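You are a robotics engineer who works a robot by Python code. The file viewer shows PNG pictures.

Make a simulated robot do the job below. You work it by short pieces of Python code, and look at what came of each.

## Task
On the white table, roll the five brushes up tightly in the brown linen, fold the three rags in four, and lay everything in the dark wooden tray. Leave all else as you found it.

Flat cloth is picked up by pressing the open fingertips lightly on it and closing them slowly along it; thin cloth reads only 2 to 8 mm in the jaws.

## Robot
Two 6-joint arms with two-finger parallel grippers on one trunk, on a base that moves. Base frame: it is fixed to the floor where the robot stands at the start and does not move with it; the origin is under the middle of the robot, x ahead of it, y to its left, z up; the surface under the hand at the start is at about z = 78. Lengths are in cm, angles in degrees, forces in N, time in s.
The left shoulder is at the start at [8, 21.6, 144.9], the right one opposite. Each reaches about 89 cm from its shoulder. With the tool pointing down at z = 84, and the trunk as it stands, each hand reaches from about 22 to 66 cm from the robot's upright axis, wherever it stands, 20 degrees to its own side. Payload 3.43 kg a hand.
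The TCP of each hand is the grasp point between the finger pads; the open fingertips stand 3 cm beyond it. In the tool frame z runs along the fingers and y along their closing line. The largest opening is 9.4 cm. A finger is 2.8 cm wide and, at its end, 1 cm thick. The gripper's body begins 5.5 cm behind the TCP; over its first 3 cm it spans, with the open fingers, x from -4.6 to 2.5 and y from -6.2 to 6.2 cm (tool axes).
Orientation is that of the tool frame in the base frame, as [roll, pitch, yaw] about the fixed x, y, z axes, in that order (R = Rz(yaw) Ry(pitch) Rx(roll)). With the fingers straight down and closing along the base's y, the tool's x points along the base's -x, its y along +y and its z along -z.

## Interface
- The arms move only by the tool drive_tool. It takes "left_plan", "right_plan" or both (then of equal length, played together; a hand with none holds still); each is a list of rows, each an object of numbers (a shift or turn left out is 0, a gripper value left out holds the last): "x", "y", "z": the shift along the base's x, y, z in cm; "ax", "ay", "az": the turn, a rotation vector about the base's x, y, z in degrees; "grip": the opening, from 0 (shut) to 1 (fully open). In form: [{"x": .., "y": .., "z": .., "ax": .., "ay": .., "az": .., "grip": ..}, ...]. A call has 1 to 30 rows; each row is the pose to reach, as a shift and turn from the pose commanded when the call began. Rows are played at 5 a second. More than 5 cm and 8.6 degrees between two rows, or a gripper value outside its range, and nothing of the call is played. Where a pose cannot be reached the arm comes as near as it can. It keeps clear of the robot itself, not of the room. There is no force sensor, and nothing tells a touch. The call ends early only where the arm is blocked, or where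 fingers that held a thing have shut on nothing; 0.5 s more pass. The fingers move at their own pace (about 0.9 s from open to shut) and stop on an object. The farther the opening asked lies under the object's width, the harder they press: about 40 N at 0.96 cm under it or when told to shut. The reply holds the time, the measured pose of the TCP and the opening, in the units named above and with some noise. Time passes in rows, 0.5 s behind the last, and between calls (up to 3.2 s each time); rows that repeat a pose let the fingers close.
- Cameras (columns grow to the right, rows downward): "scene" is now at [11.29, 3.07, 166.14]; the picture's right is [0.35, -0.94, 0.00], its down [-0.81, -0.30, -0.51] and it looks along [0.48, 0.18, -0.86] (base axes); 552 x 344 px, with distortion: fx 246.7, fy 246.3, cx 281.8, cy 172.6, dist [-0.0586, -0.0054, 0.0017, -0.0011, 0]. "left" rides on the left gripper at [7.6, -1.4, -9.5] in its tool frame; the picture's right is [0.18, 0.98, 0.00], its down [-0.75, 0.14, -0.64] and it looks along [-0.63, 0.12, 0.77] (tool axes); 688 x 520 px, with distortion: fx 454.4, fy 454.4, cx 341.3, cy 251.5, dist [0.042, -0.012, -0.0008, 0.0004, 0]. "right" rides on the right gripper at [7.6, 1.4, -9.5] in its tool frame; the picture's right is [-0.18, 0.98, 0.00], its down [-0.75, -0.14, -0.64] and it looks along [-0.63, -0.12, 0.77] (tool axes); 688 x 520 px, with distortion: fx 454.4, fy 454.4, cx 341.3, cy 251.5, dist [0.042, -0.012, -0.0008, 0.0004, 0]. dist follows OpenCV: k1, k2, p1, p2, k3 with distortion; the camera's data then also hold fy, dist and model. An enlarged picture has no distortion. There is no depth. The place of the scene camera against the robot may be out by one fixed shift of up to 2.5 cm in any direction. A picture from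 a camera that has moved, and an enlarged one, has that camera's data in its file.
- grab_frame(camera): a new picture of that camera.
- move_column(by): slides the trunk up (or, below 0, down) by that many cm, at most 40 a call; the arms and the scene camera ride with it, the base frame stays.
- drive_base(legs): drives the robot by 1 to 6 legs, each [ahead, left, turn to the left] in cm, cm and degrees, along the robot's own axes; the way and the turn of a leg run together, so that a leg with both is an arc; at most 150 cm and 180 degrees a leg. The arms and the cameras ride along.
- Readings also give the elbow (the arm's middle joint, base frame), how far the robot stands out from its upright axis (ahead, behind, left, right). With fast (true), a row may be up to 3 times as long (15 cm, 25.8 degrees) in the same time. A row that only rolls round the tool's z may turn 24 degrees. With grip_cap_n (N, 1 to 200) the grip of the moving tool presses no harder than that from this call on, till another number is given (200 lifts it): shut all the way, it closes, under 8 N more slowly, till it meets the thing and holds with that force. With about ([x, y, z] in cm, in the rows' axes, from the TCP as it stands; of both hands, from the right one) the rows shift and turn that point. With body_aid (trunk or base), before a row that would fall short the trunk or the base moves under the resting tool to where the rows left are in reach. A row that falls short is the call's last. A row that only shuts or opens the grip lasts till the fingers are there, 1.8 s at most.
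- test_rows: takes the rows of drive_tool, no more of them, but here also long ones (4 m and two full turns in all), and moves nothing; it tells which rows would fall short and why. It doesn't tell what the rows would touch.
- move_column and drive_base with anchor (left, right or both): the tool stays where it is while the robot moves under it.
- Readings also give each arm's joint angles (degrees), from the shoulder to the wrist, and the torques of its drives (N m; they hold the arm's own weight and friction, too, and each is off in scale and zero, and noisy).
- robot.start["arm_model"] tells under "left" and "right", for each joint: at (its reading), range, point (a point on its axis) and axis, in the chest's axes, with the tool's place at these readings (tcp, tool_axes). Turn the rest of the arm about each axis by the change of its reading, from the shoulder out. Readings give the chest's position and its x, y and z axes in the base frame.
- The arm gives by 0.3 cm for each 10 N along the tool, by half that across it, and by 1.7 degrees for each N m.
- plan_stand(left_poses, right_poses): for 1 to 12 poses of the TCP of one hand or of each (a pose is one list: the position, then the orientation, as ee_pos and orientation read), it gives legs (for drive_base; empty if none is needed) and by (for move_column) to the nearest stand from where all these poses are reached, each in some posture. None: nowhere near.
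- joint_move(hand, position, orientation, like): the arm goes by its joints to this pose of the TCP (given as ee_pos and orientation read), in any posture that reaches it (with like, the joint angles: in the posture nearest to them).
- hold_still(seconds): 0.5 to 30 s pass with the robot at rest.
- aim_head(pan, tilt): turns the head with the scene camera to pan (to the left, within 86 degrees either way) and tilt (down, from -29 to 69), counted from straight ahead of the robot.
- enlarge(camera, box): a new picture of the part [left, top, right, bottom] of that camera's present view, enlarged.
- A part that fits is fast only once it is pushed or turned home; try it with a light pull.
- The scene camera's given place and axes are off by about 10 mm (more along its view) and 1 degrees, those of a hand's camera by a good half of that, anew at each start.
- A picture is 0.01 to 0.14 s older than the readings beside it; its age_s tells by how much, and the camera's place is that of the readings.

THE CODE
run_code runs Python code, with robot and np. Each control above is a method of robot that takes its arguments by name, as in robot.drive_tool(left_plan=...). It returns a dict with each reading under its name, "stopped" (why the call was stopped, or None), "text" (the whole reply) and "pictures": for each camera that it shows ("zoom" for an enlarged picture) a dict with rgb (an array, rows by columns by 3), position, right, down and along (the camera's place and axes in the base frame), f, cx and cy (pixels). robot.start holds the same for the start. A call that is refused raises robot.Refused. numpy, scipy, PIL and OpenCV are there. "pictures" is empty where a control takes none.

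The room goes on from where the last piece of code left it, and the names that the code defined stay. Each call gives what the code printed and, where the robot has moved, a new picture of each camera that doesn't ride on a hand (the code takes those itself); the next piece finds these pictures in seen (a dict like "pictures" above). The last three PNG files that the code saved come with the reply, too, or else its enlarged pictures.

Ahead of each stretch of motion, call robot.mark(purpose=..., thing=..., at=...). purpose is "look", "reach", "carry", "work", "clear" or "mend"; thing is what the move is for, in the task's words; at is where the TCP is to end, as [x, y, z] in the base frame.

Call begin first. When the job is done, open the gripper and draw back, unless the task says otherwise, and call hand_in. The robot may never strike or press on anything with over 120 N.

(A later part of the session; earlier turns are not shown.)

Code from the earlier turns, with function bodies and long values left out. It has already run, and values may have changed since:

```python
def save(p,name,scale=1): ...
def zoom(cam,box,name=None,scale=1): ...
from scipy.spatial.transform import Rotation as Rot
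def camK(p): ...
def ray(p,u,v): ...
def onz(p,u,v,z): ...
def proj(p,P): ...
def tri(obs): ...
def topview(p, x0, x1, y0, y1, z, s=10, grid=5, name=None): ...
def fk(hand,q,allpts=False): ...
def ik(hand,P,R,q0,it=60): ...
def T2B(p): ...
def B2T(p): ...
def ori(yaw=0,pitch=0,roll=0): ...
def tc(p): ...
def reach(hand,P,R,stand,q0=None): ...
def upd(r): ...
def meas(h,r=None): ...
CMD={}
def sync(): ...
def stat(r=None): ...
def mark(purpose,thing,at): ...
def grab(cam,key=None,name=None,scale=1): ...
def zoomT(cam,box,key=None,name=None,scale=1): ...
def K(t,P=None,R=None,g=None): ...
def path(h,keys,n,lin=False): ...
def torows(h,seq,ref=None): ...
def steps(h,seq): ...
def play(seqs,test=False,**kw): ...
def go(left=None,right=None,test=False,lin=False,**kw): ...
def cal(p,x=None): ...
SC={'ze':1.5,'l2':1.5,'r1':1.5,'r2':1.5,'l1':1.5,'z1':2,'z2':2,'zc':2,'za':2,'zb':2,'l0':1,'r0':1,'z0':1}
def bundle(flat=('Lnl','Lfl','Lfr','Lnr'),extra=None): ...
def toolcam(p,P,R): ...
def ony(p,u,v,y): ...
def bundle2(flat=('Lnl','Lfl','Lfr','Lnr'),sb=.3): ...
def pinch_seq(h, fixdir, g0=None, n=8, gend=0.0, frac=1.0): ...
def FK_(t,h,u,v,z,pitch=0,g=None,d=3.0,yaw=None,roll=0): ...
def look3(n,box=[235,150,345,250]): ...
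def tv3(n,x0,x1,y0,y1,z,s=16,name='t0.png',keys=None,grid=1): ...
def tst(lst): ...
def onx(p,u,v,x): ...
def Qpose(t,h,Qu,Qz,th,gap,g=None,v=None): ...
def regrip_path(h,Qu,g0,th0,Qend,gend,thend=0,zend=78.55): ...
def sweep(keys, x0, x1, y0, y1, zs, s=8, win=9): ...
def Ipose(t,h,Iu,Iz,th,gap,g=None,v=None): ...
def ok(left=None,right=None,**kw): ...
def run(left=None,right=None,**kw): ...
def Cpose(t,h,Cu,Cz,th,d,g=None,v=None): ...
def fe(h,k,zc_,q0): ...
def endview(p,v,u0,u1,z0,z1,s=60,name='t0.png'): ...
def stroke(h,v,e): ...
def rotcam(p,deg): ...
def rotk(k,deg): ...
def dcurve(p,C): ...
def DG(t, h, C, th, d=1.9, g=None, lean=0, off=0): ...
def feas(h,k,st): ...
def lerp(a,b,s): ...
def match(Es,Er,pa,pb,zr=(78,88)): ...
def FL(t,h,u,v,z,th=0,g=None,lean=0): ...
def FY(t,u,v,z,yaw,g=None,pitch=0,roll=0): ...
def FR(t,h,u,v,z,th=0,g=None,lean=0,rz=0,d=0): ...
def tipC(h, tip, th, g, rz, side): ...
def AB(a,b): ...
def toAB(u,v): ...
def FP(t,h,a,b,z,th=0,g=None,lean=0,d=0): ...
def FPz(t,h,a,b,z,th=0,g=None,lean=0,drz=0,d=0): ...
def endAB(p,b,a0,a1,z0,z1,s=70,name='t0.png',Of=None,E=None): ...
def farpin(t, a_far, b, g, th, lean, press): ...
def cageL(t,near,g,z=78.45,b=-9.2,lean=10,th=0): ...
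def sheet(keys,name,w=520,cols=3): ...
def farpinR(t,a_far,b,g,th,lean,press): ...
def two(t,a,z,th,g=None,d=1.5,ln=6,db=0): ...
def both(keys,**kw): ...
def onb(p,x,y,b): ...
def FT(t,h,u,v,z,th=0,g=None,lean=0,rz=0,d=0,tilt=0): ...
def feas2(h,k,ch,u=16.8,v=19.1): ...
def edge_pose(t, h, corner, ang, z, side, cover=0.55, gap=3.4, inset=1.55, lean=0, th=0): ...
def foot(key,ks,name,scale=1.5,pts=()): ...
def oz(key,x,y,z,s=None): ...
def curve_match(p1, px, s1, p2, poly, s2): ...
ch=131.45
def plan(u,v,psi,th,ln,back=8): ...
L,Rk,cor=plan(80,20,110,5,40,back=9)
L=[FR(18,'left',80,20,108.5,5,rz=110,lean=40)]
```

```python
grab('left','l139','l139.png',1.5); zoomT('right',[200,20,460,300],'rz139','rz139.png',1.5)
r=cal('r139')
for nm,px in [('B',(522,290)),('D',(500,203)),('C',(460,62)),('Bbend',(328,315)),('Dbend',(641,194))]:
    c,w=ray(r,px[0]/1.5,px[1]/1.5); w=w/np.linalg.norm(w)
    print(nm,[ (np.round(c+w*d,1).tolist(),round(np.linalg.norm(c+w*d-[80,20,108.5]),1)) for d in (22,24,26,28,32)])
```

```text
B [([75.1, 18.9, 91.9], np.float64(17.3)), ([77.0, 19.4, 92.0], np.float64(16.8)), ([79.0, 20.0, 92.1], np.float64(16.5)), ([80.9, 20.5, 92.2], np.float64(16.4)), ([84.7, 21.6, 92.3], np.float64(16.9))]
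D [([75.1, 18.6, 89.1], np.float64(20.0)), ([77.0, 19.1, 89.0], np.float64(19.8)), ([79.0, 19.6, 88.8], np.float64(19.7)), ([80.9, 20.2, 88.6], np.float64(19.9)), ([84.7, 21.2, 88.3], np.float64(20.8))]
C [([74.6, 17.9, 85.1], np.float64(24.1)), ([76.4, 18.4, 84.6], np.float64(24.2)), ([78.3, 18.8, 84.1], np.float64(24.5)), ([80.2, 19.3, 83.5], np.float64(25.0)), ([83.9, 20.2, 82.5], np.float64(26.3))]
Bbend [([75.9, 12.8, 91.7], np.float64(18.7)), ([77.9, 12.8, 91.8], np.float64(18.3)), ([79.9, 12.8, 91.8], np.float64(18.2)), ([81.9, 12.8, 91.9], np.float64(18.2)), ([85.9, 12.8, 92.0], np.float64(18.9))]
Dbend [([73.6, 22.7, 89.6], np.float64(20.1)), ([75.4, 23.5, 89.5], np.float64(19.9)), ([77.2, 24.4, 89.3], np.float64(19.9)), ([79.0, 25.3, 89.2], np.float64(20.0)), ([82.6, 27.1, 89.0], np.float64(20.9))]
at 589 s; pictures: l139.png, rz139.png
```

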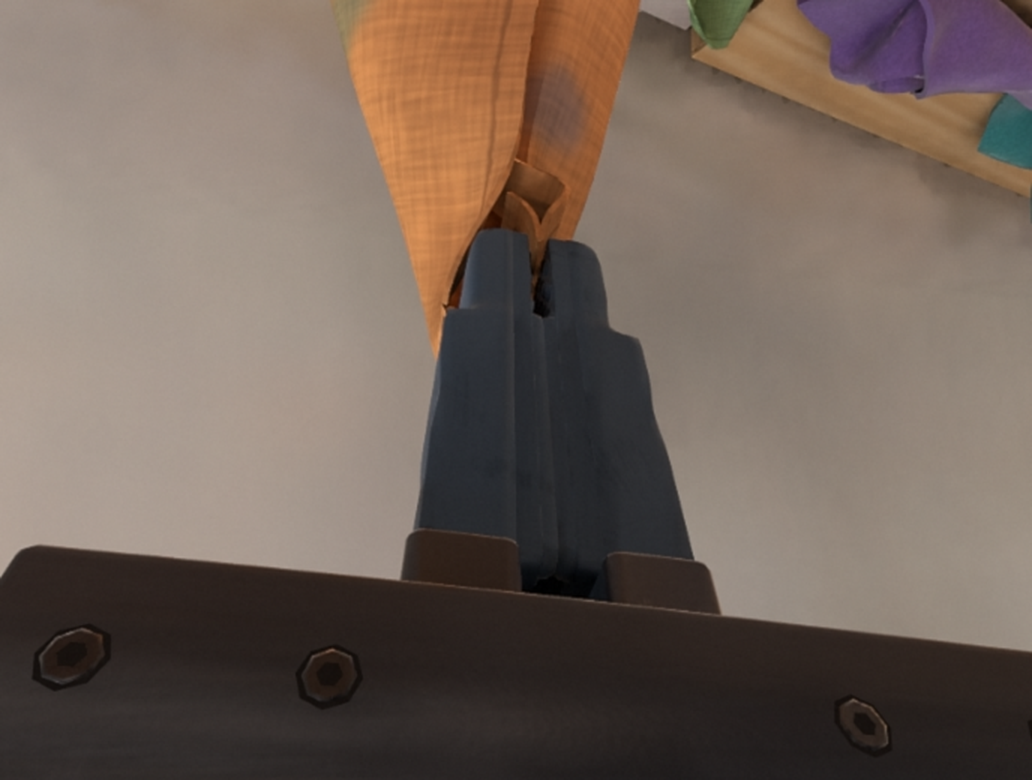

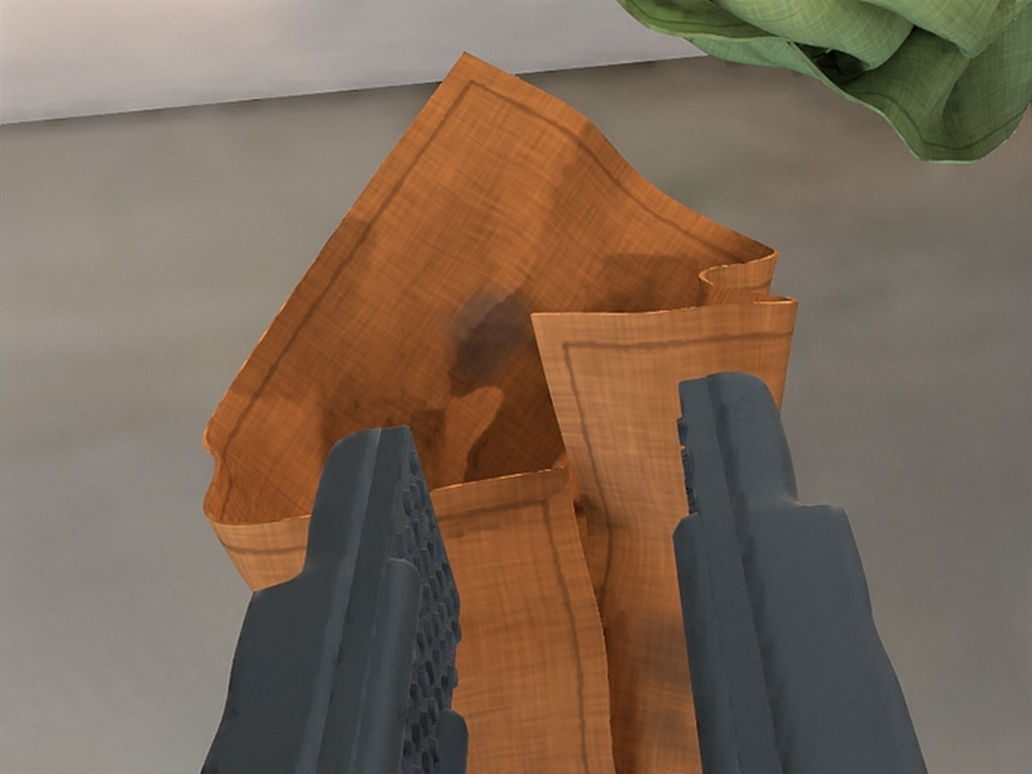

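```python
Rk=[FR(8,'right',71.2,12.3,90.4,0,rz=-35,lean=77,g=4.2)]
print(feas2('right',Rk[0],ch),feas2('right',FR(8,'right',77.5,21,88.9,0,rz=-35,lean=77),ch))
k=Rk[0]; print('camera cube',k['P']-12*k['R'][:,2]+9.1*k['R'][:,0]+1.4*k['R'][:,1],'wrist',k['P']-20.5*k['R'][:,2])
mark('reach','orange rag',(76,19,89.5))
run(None,Rk,grip_cap_n=200); stat()
grab('right','r140','r140.png',1.5)
```

```text
(array([  7,  -3,   0, 101,  72, -65, -75]), np.float64(0.0)) (array([ -7,   7,   0,  87,  70, -51, -74]), np.float64(0.0))
camera cube [60.5  -0.55 84.91] wrist [58.07 -6.46 95.69]
left [ 77.96  19.19 110.78] zax [ 0.58  0.28 -0.76] xax [-0.74 -0.21 -0.64] gap 0.24 q [ -34   38    0  100  -36 -110   30] tq [-0.67, 17.34, 0.44, 7.09, -0.43, 0.76, 0.03]
right [69.6   9.87 90.95] zax [ 0.56  0.8  -0.22] xax [-0.13 -0.18 -0.97] gap 4.08 q [  7  -3   0 101  72 -65 -75] tq [-0.1, 6.67, -0.84, 7.0, 0.97, 0.36, 0.07]
t 590.7 stopped None chest [ 16.81  19.09 131.44] [12.09, 22.26, 12.7]
at 591 s; pictures: scene, r140.png
```

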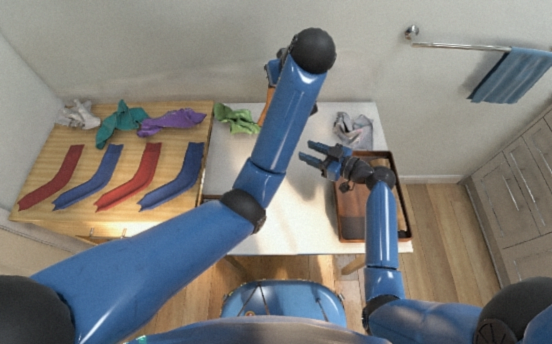

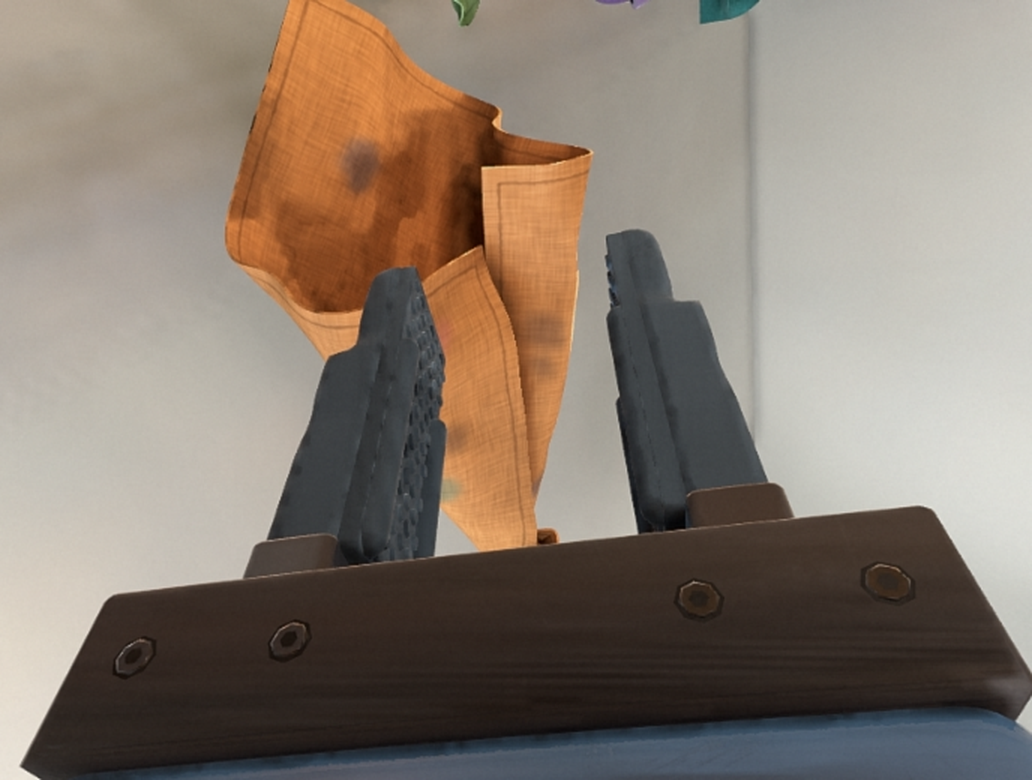

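```python
r1=cal('r139'); r2=cal('r140')
def t2(a,b,p1=None,p2=None): return tri([(p1 or r1,a[0]/1.5,a[1]/1.5),(p2 or r2,b[0]/1.5,b[1]/1.5)])
print('D',t2((499,203),(481,167))); print('Dhem',t2((516,218),(498,183))); print('B',t2((520,289),(480,246))); print('Dbend',t2((641,194),(592,151))); print('Bbend',t2((328,315),(312,313)),t2((322,272),(228,255)))
print('spot',t2((478,213),(360,165)))
```

```text
D (array([77.96, 19.35, 88.84]), [0.05, 0.05])
Dhem (array([77.69, 19.8 , 89.48]), [0.02, 0.02])
B (array([79.39, 20.04, 91.98]), [0.07, 0.07])
Dbend (array([76.33, 23.98, 89.41]), [0.0, 0.0])
Bbend (array([80.63, 12.82, 91.81]), [0.04, 0.04]) (array([84.7 , 12.93, 90.09]), [0.06, 0.06])
spot (array([85.24, 20.2 , 88.62]), [0.06, 0.06])
at 591 s; pictures: none, as the robot has not moved
```

```python
Rk=[FR(4,'right',75.6,16.8,90.3,0,rz=-26,lean=78,g=4.1),FR(8,'right',78.0,21.8,89.7,0,rz=-25,lean=78,g=4.1)]
run(None,Rk,grip_cap_n=200)
grab('right','r141','r141.png',1.5); stat()
```

```text
left [ 77.94  19.19 110.79] zax [ 0.58  0.28 -0.76] xax [-0.74 -0.21 -0.64] gap 0.24 q [ -34   38    0  100  -36 -110   30] tq [-0.18, 17.24, 0.15, 7.18, -0.47, 0.83, 0.11]
right [76.77 19.13 90.25] zax [ 0.41  0.89 -0.21] xax [-0.09 -0.19 -0.98] gap 4.08 q [ -4  13   0  79  75 -62 -81] tq [0.05, 12.63, -0.89, 6.47, 1.13, 0.25, 0.0]
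t 592.8 stopped None chest [ 16.79  19.1  131.44] [12.09, 22.26, 12.7]
at 594 s; pictures: scene, r141.png
```

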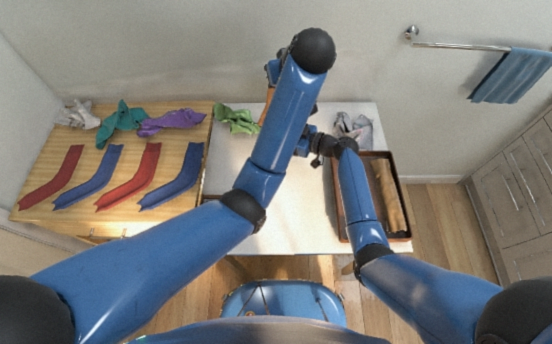

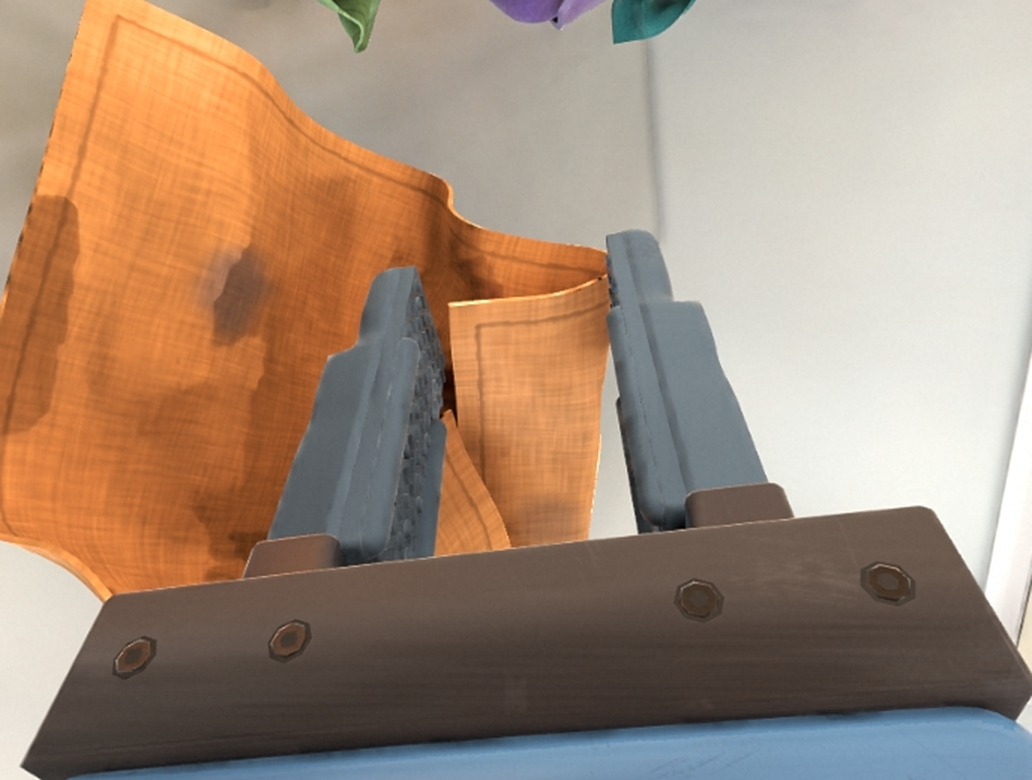

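```python
P,R=CMD['right']
run(None,[K(1,P,R,0.0)],grip_cap_n=200); stat()
L=[FY(7,79,22,108,45,pitch=38,roll=0),FY(18,73,24,104.5,90,pitch=35,roll=-45)]
Rk=[FR(7,'right',70.5,15,94.5,8,rz=-22,lean=65),FY(18,72,7,104,90,pitch=35,roll=22)]
sL,sR=path('left',L,18),path('right',Rk,18)
print([round(np.linalg.norm(a[0]+3*a[1][:,2]-b[0]-3*b[1][:,2]),1) for a,b in zip(sL,sR)])
print(ok(L,Rk))
```

```text
left [ 77.95  19.19 110.78] zax [ 0.58  0.28 -0.76] xax [-0.74 -0.21 -0.64] gap 0.24 q [ -34   38    0  100  -36 -110   30] tq [-0.75, 17.13, 0.26, 7.22, -0.47, 0.82, 0.08]
right [76.79 19.14 90.2 ] zax [ 0.41  0.89 -0.21] xax [-0.09 -0.19 -0.98] gap 0.57 q [ -4  13   0  79  75 -62 -81] tq [0.43, 12.46, -0.86, 6.73, 1.05, 0.16, 0.04]
t 594.5 stopped None chest [ 16.8   19.1  131.44] [12.09, 22.26, 12.7]
[np.float64(18.9), np.float64(18.5), np.float64(18.0), np.float64(17.7), np.float64(17.6), np.float64(17.6), np.float64(17.4), np.float64(16.9), np.float64(16.3), np.float64(15.7), np.float64(15.3), np.float64(15.1), np.float64(15.3), np.float64(15.6), np.float64(16.1), np.float64(16.6), np.float64(16.9), np.float64(17.0)]
True
at 595 s; pictures: scene
```

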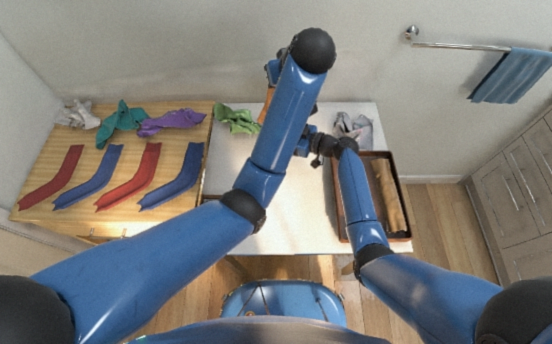

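```python
r=robot.grab_frame(camera='right'); print(r.get('right_finger_gap')); grab('right','r142','r142.png',1.5); print(r['text'][:600])
```

```text
None
taken
at 596 s; pictures: r142.png
```

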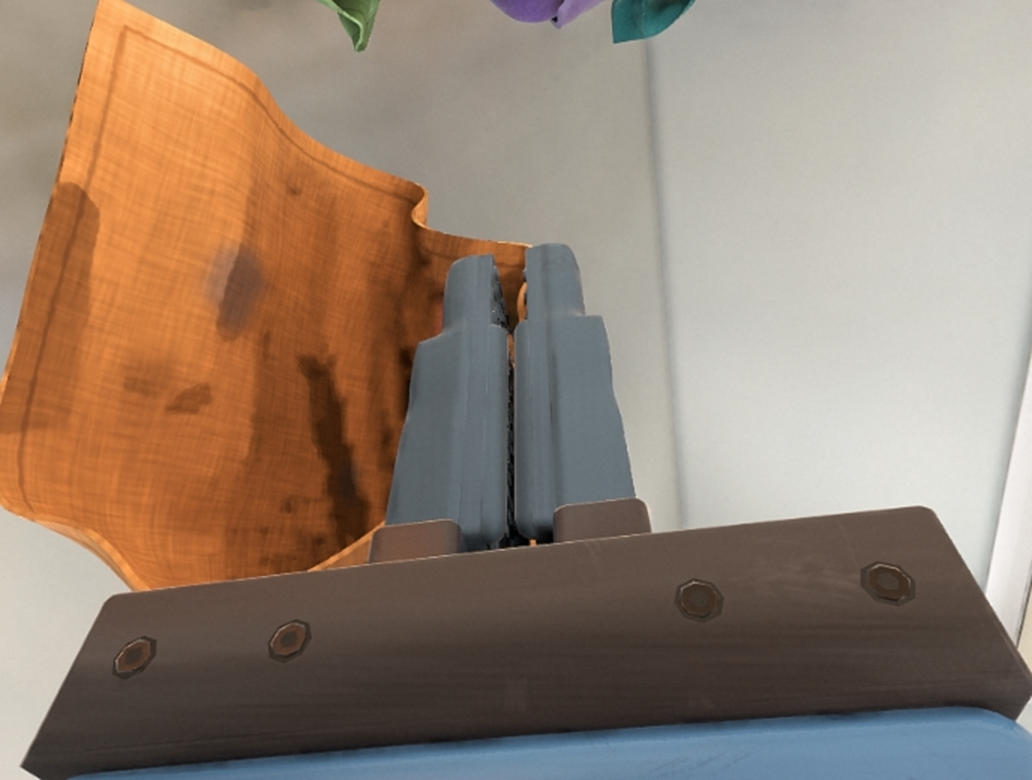

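```python
mark('work','orange rag',Rk[-1]['P'])
run(L,Rk,grip_cap_n=200); stat()
look3(143,[215,70,345,200])
```

```text
left [ 71.53  26.15 106.26] zax [ 0.4  -0.71 -0.58] xax [-0.4  -0.71  0.58] gap 0.24 q [  0  16   0 120  46 -98  98] tq [-0.63, 12.32, 0.52, 6.82, 0.7, 0.94, 0.1]
right [ 70.42   5.89 106.19] zax [ 0.53  0.37 -0.76] xax [ 0.22 -0.93 -0.3 ] gap 0.24 q [  -1   16    0  129   23 -109  -82] tq [0.36, 10.93, -0.9, 4.99, 0.34, 0.84, -0.07]
t 599.9 stopped None chest [ 16.8   19.14 131.44] [12.09, 22.26, 12.7]
at 602 s; pictures: scene, l143.png, r143.png, z143.png
```

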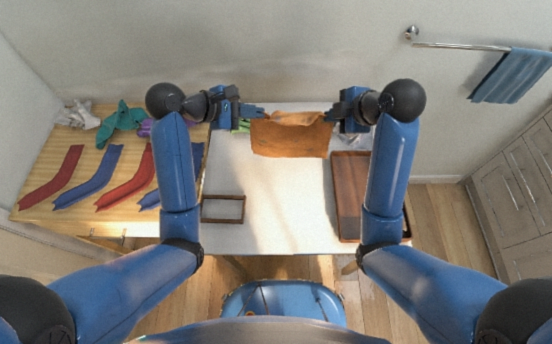

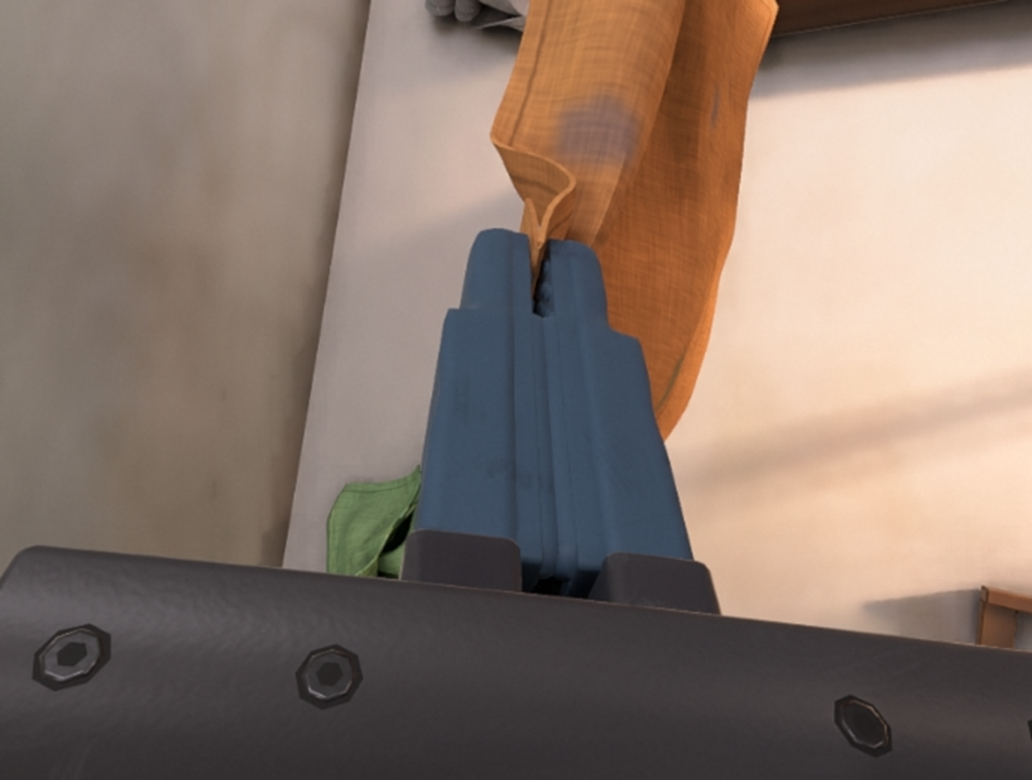

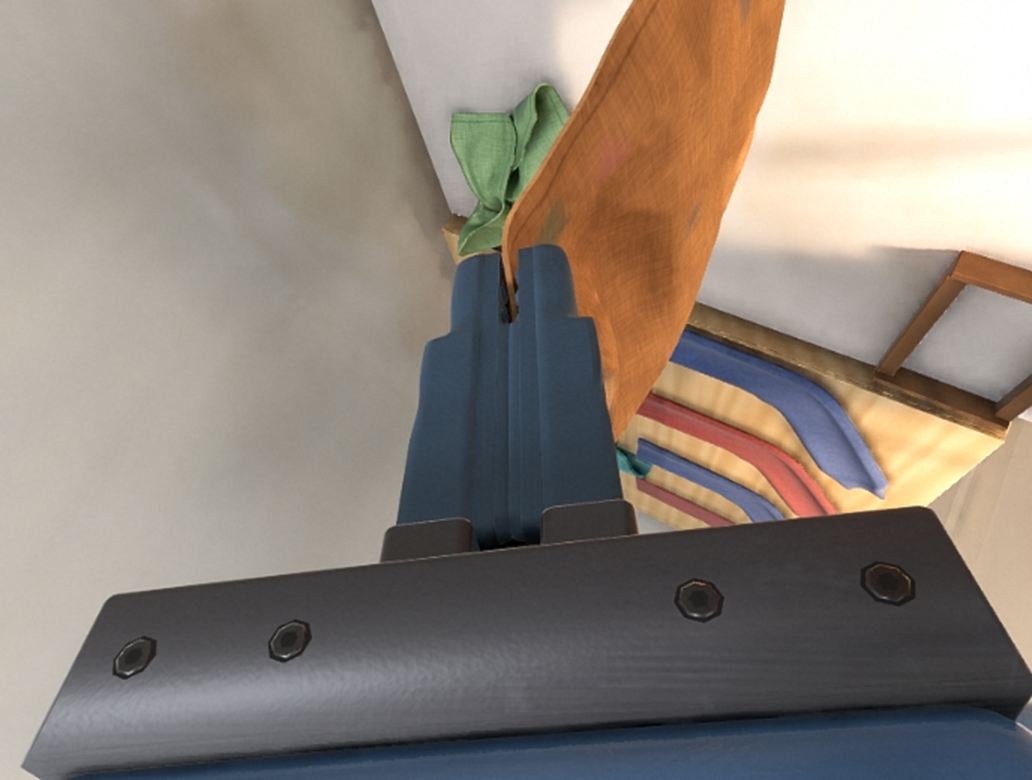

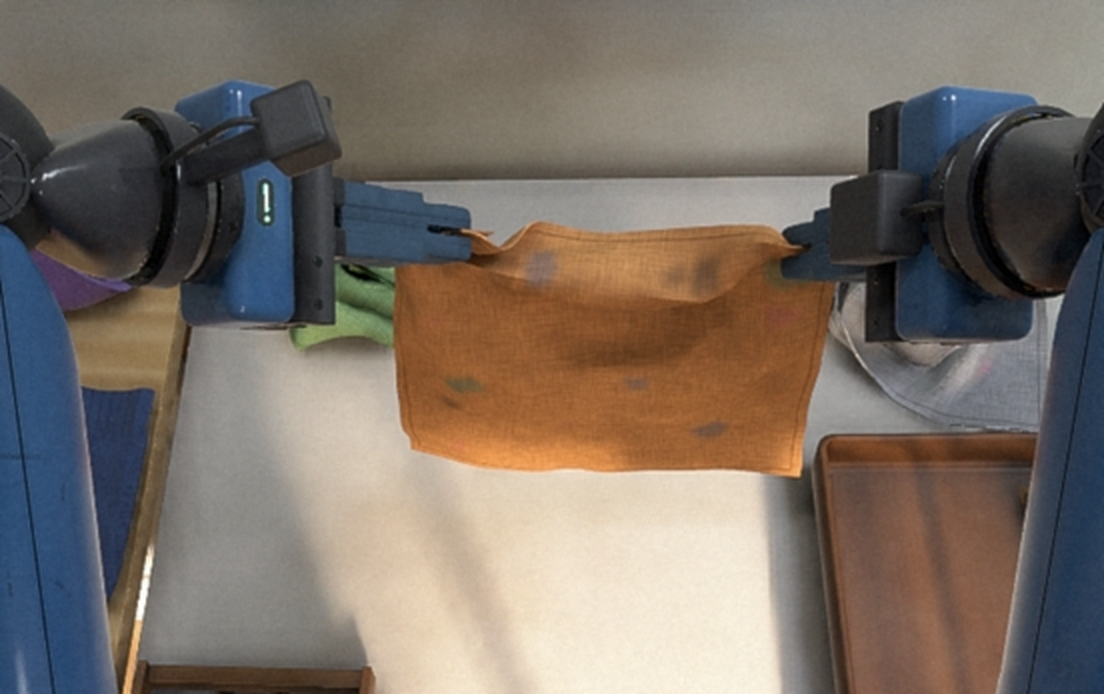

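```python
z=cal('z143')
def onu(p,x,y,u):
    c,w=ray(p,x,y); return c+w*(u-c[0])/w[0]
for uu in (71,73,75):
    a,b=onu(z,412/2,448/2,uu),onu(z,800/2,476/2,uu); print(uu,a,b,np.linalg.norm(a-b))
l=cal('l143'); r=cal('r143')
print('B',tri([(z,412/2,448/2),(r,612/1.5,455/1.5)]))
print('spot',tri([(z,710/2,430/2),(l,716/1.5,105/1.5)]), tri([(z,462/2,385/2),(r,632/1.5,330/1.5)]))
print('C?',tri([(z,800/2,476/2),(l,778/1.5,8/1.5)]))
print('top bend',tri([(z,537/2,223/2),(l,491/1.5,135/1.5)]))
zoomT('scene',[235,95,300,145],'y143','y143.png',2)
zoomT('scene',[290,95,355,145],'x143','x143.png',2)
```

```text
71 [71.   27.76 88.52] [71.    4.65 85.33] 23.33274598911765
73 [73.   28.2  85.49] [73.    3.98 82.15] 24.450714155051685
75 [75.   28.65 82.47] [75.    3.32 78.97] 25.56868232098571
B (array([69.34, 26.74, 97.81]), [3.74, 3.74])
spot (array([74.  , 10.05, 85.66]), [0.16, 0.16]) (array([73.39, 24.7 , 93.26]), [1.1, 1.1])
C? (array([72.05,  4.33, 83.53]), [0.08, 0.08])
top bend (array([ 74.61,  20.09, 103.44]), [0.15, 0.15])
at 602 s; pictures: y143.png, x143.png
```

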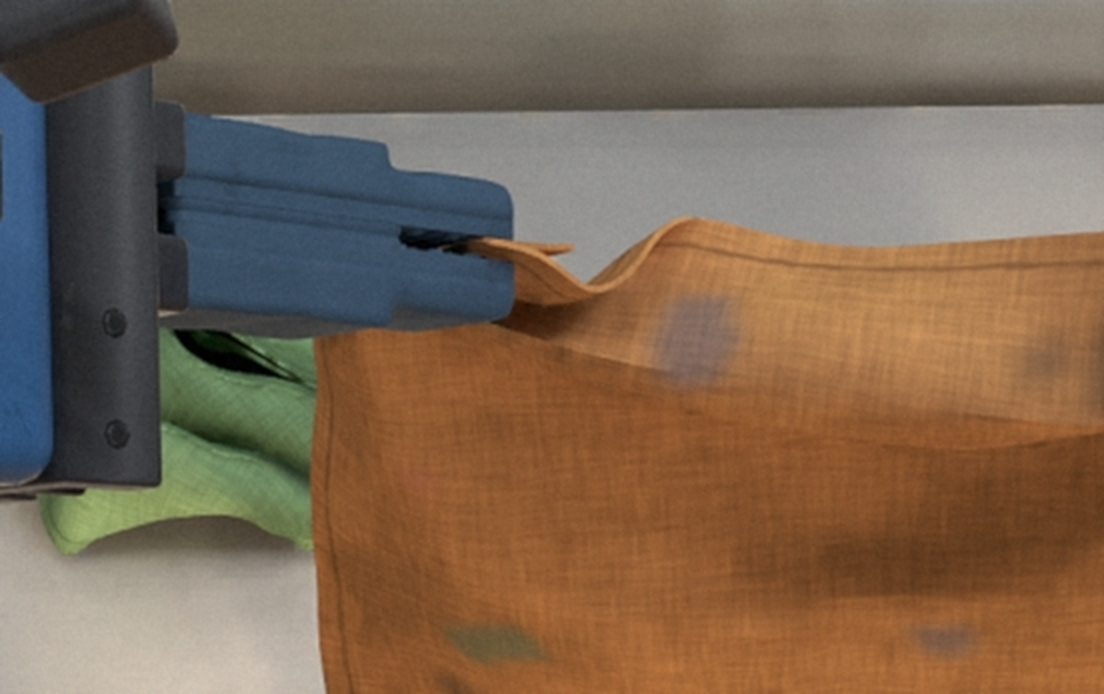

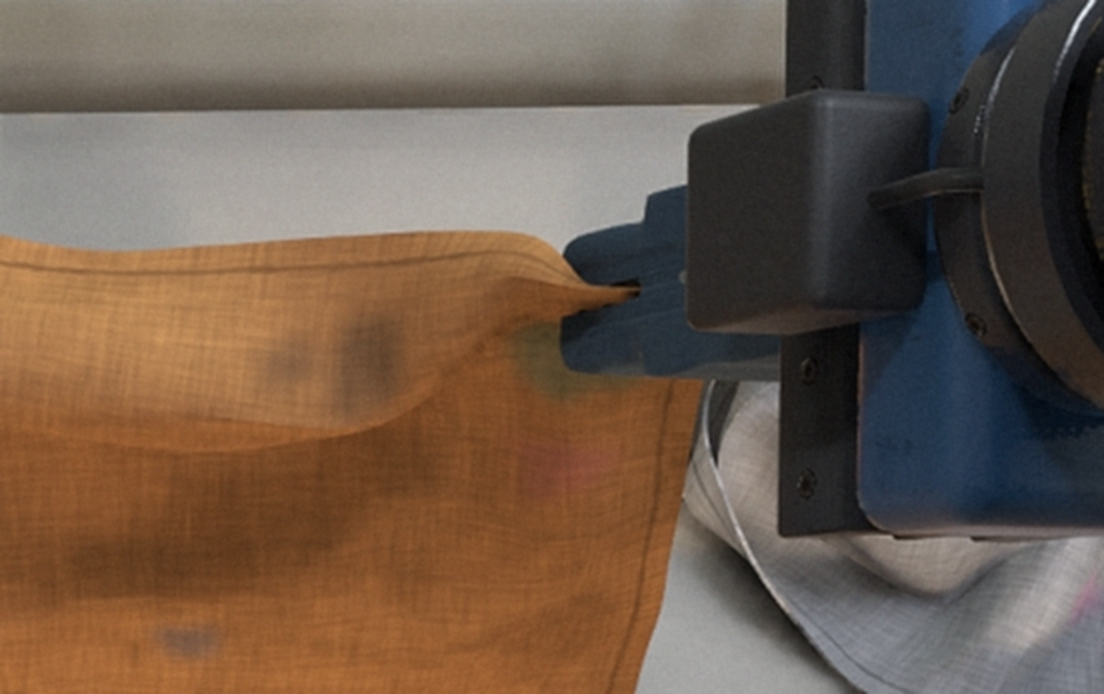

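```python
vL,vR=24.4,6.3
def LR(t,u,z,pl,pr,rl=-45,rr=15,duL=0): return FY(t,u+duL,vL,z+0.3,90,pitch=pl,roll=rl),FY(t,u,vR,z,90,pitch=pr,roll=rr)
ks=[LR(6,66.5,100.8,35,35,rr=20),LR(9,67.0,98.4,33,35),LR(19,81.0,85.8,10,15),LR(23,79,86.5,12,25),LR(28,73,84.5,14,38)]
L=[k[0] for k in ks]; Rk=[k[1] for k in ks]
print(ok(L,Rk))
for k in ks: print(feas2('left',k[0],ch),feas2('right',k[1],ch))
```

```text
True
(array([  1,   5,   0, 129,  46, -96,  96]), np.float64(0.0)) (array([  -1,    5,    0,  138,   20, -107,  -83]), np.float64(0.0))
(array([  1,   4,   0, 125,  46, -95,  94]), np.float64(0.01)) (array([  -5,    3,    0,  136,   12, -103,  -83]), np.float64(0.0))
(array([  0,  30,   0,  67,  45, -89,  88]), np.float64(0.0)) (array([ -3,  26,   0,  84,  14, -94, -86]), np.float64(0.0))
(array([  0,  25,   0,  76,  45, -90,  89]), np.float64(0.0)) (array([ -3,  17,   0,  96,  14, -88, -87]), np.float64(0.0))
(array([  0,  14,   0,  89,  45, -90,  89]), np.float64(0.0)) (array([ -5,  -1,   0, 110,  13, -71, -91]), np.float64(0.0))
at 602 s; pictures: scene
```

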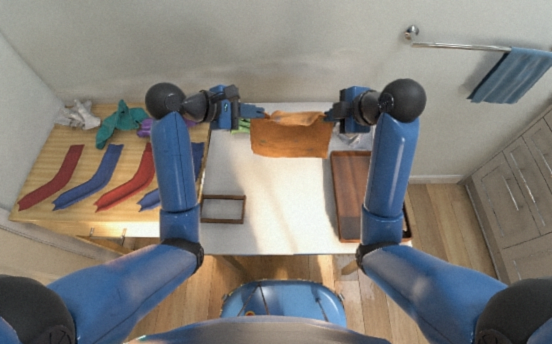

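```python
mark('work','orange rag',(81,15,88))
run(L[:3],Rk[:3],grip_cap_n=200); stat()
look3(144,[225,100,345,200])
```

```text
left [80.32 26.54 88.18] zax [ 0.13 -0.71 -0.7 ] xax [-0.12 -0.71  0.7 ] gap 0.24 q [  0  29   0  69  45 -89  88] tq [-0.33, 15.89, 0.35, 8.95, 0.82, 0.23, 0.08]
right [80.24  5.54 88.45] zax [ 0.25  0.26 -0.93] xax [ 0.07 -0.97 -0.25] gap 0.24 q [ -3  26   0  84  14 -94 -86] tq [0.74, 16.08, -0.85, 6.22, 0.31, 0.27, -0.01]
t 606.3 stopped None chest [ 16.81  19.12 131.44] [12.09, 22.26, 12.7]
at 606 s; pictures: scene, l144.png, r144.png, z144.png
```

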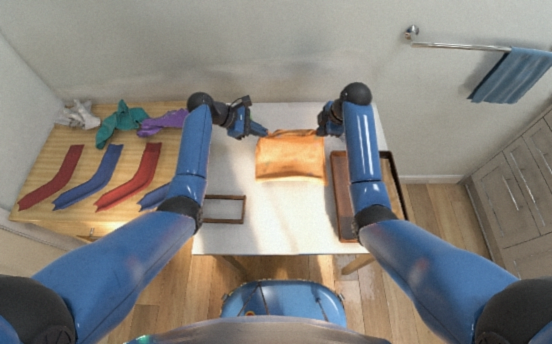

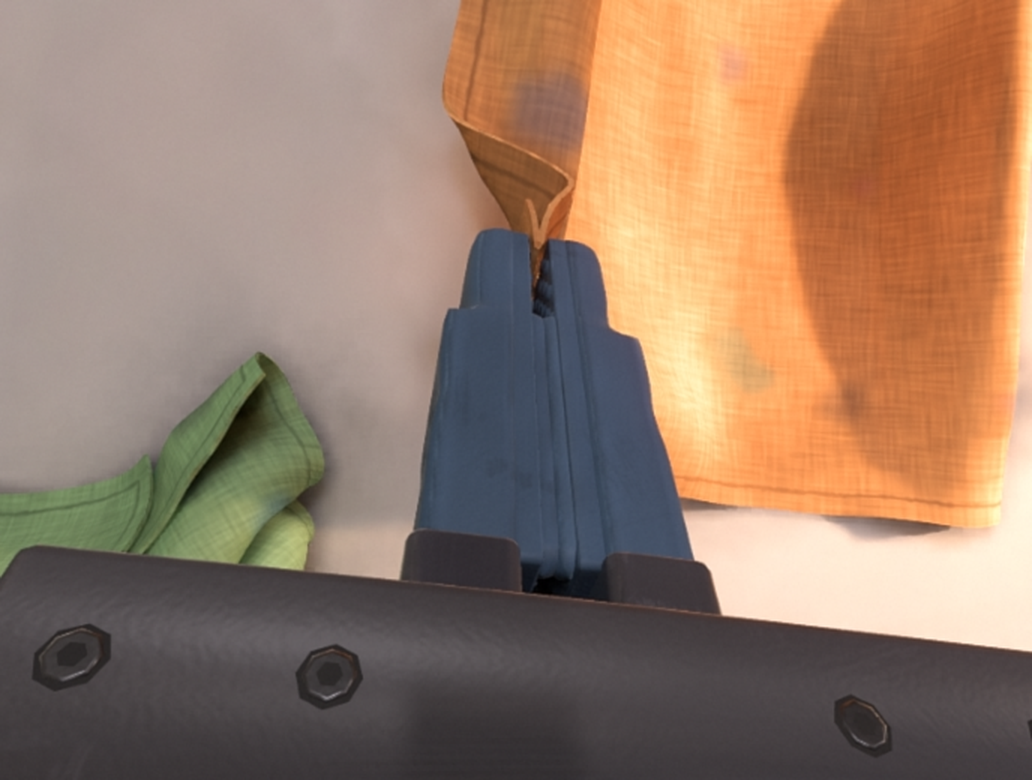

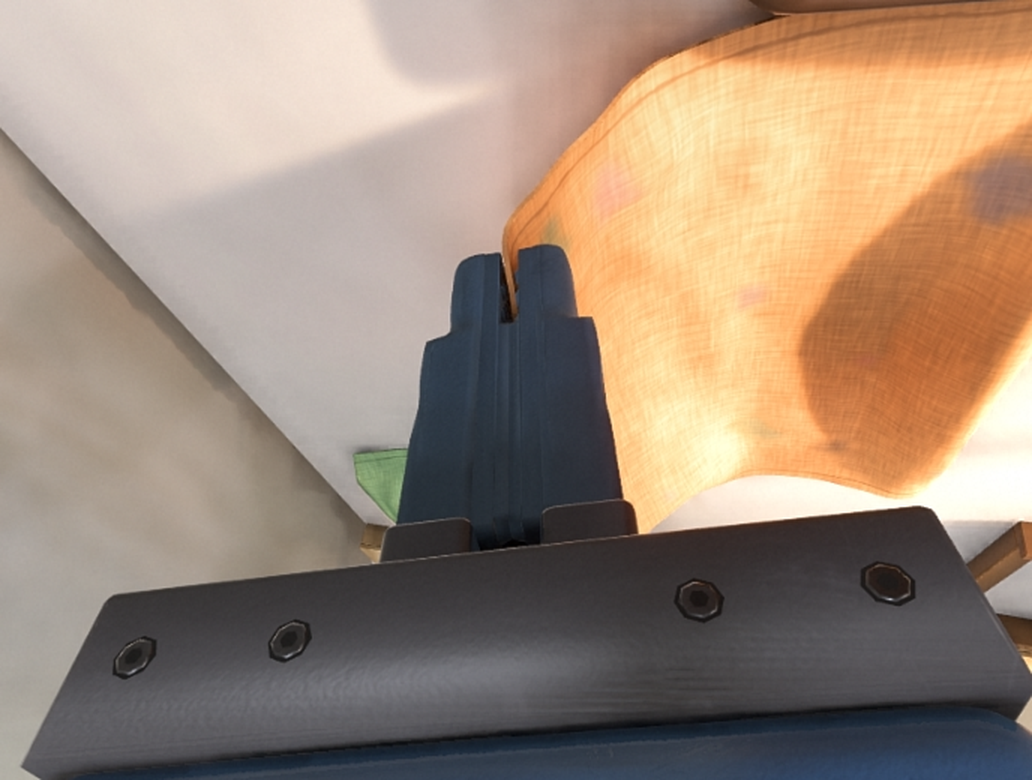

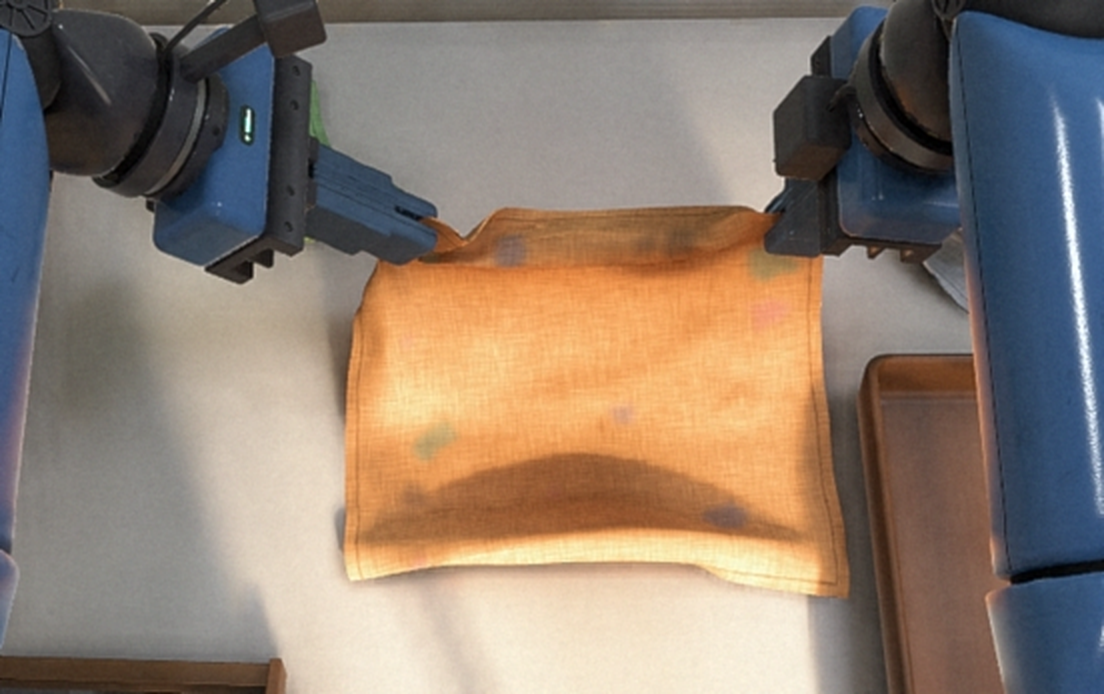

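```python
zoomT('scene',[250,155,335,195],'y144','y144.png',2)
print(oz('z144',350,581,78.2),oz('z144',849,598,78.2),oz('l144',997,526,78.2),oz('z144',580,563,78.5))
```

```text
[65.74 27.82 78.2 ] [64.77  3.76 78.2 ] [66.14 27.95 78.2 ] [66.54 16.67 78.5 ]
at 606 s; pictures: y144.png
```

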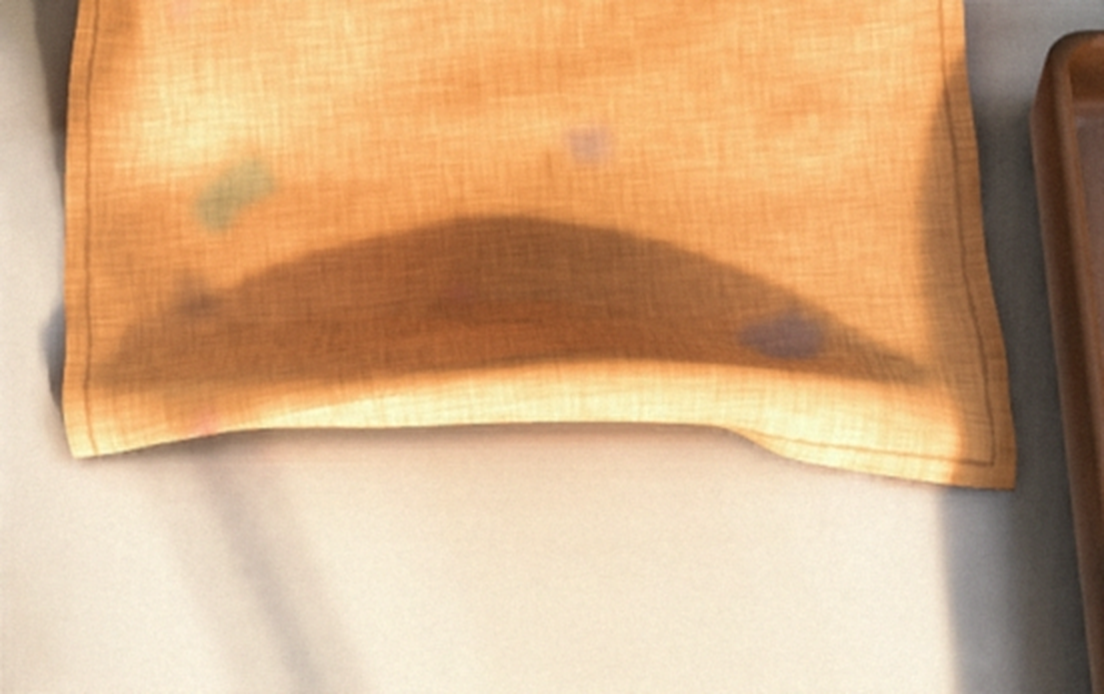

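```python
ks=[LR(9,89.0,89.0,22,25)]
mark('mend','orange rag',(88,15,91))
run([k[0] for k in ks],[k[1] for k in ks],grip_cap_n=200); stat()
zoomT('scene',[225,90,345,190],'z145','z145.png',2); SC['z145']=2
```

```text
left [87.93 26.55 91.25] zax [ 0.26 -0.71 -0.66] xax [-0.26 -0.71  0.66] gap 0.24 q [  0  39   0  56  46 -78  78] tq [-0.44, 18.24, 0.49, 9.06, 0.86, 0.36, 0.07]
right [87.78  5.53 91.54] zax [ 0.41  0.26 -0.88] xax [ 0.1  -0.97 -0.24] gap 0.24 q [ -3  34   0  74  14 -82 -89] tq [0.42, 18.56, -0.9, 6.38, 0.23, 0.57, -0.03]
t 608.5 stopped None chest [ 16.8   19.11 131.44] [12.09, 22.26, 12.7]
at 608 s; pictures: scene, z145.png
```

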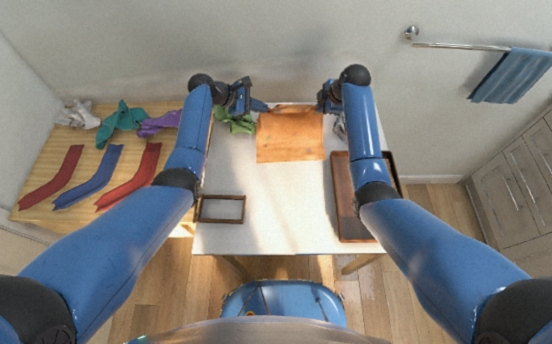

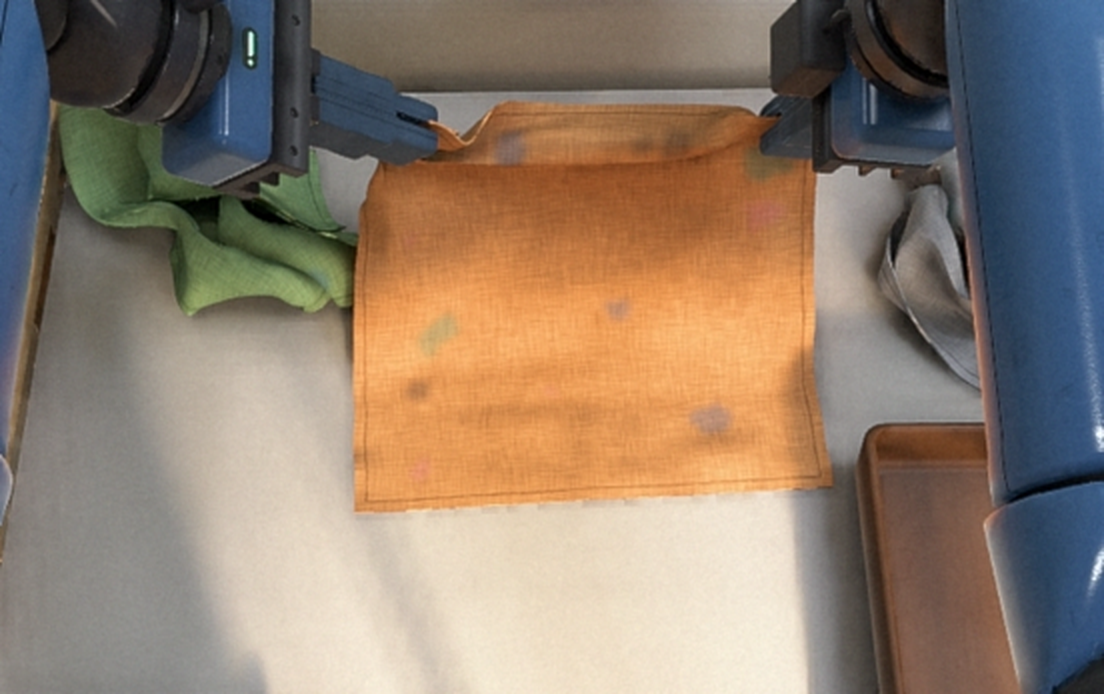

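```python
B=oz('z145',356,513,78.2); C=oz('z145',833,486,78.2); print(B,C,np.linalg.norm(B-C))
for h,c in (('left',B),('right',C)):
    P,R=meas(h); print(h,P+3*R[:,2],np.linalg.norm((P+3*R[:,2]-c)[[0,2]]))
grab('left','l145','l145.png',1.5); grab('right','r145','r145.png',1.5)
```

```text
[73.51 27.94 78.2 ] [75.04  3.58 78.2 ] 24.403208503886628
left [88.72 24.43 89.28] 18.824802068614005
right [88.99  6.3  88.91] 17.590389122141957
at 608 s; pictures: l145.png, r145.png
```

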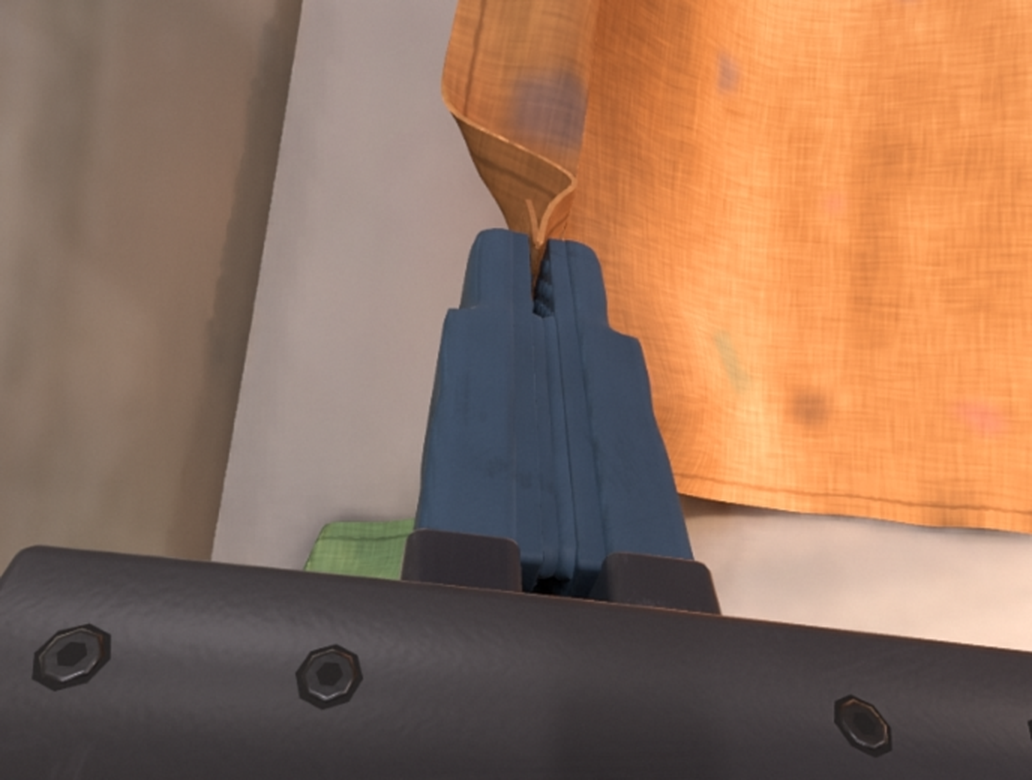

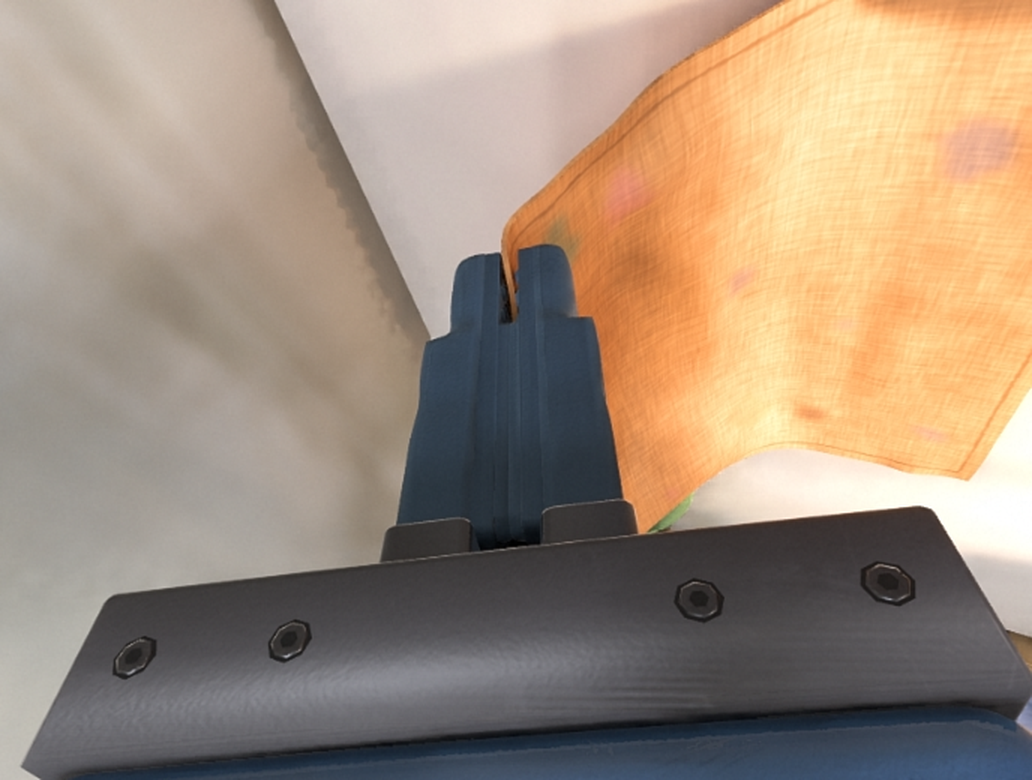

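```python
vL,vR=24.2,5.6
ks=[LR(5,88.0,85.3,18,28,duL=-0.6),LR(11,82.5,84.3,15,36,duL=-1.5),LR(15,79.3,82.6,14,42,rr=12,duL=-2.0)]
mark('work','orange rag',(76,15,82))
run([k[0] for k in ks],[k[1] for k in ks],grip_cap_n=200); stat()
look3(146,[235,110,335,180])
```

```text
left [76.47 26.3  84.97] zax [ 0.17 -0.71 -0.69] xax [-0.16 -0.71  0.69] gap 0.24 q [  0  20   0  77  45 -85  85] tq [-0.25, 14.17, 0.16, 8.11, 0.85, 0.26, 0.0]
right [77.33  5.04 84.7 ] zax [ 0.65  0.21 -0.73] xax [ 0.14 -0.98 -0.16] gap 0.24 q [ -5   6   0  97  10 -62 -92] tq [0.69, 10.96, -0.87, 6.99, 0.09, 0.75, -0.02]
t 611.9 stopped None chest [ 16.79  19.11 131.45] [12.09, 22.26, 12.7]
at 612 s; pictures: scene, l146.png, r146.png, z146.png
```

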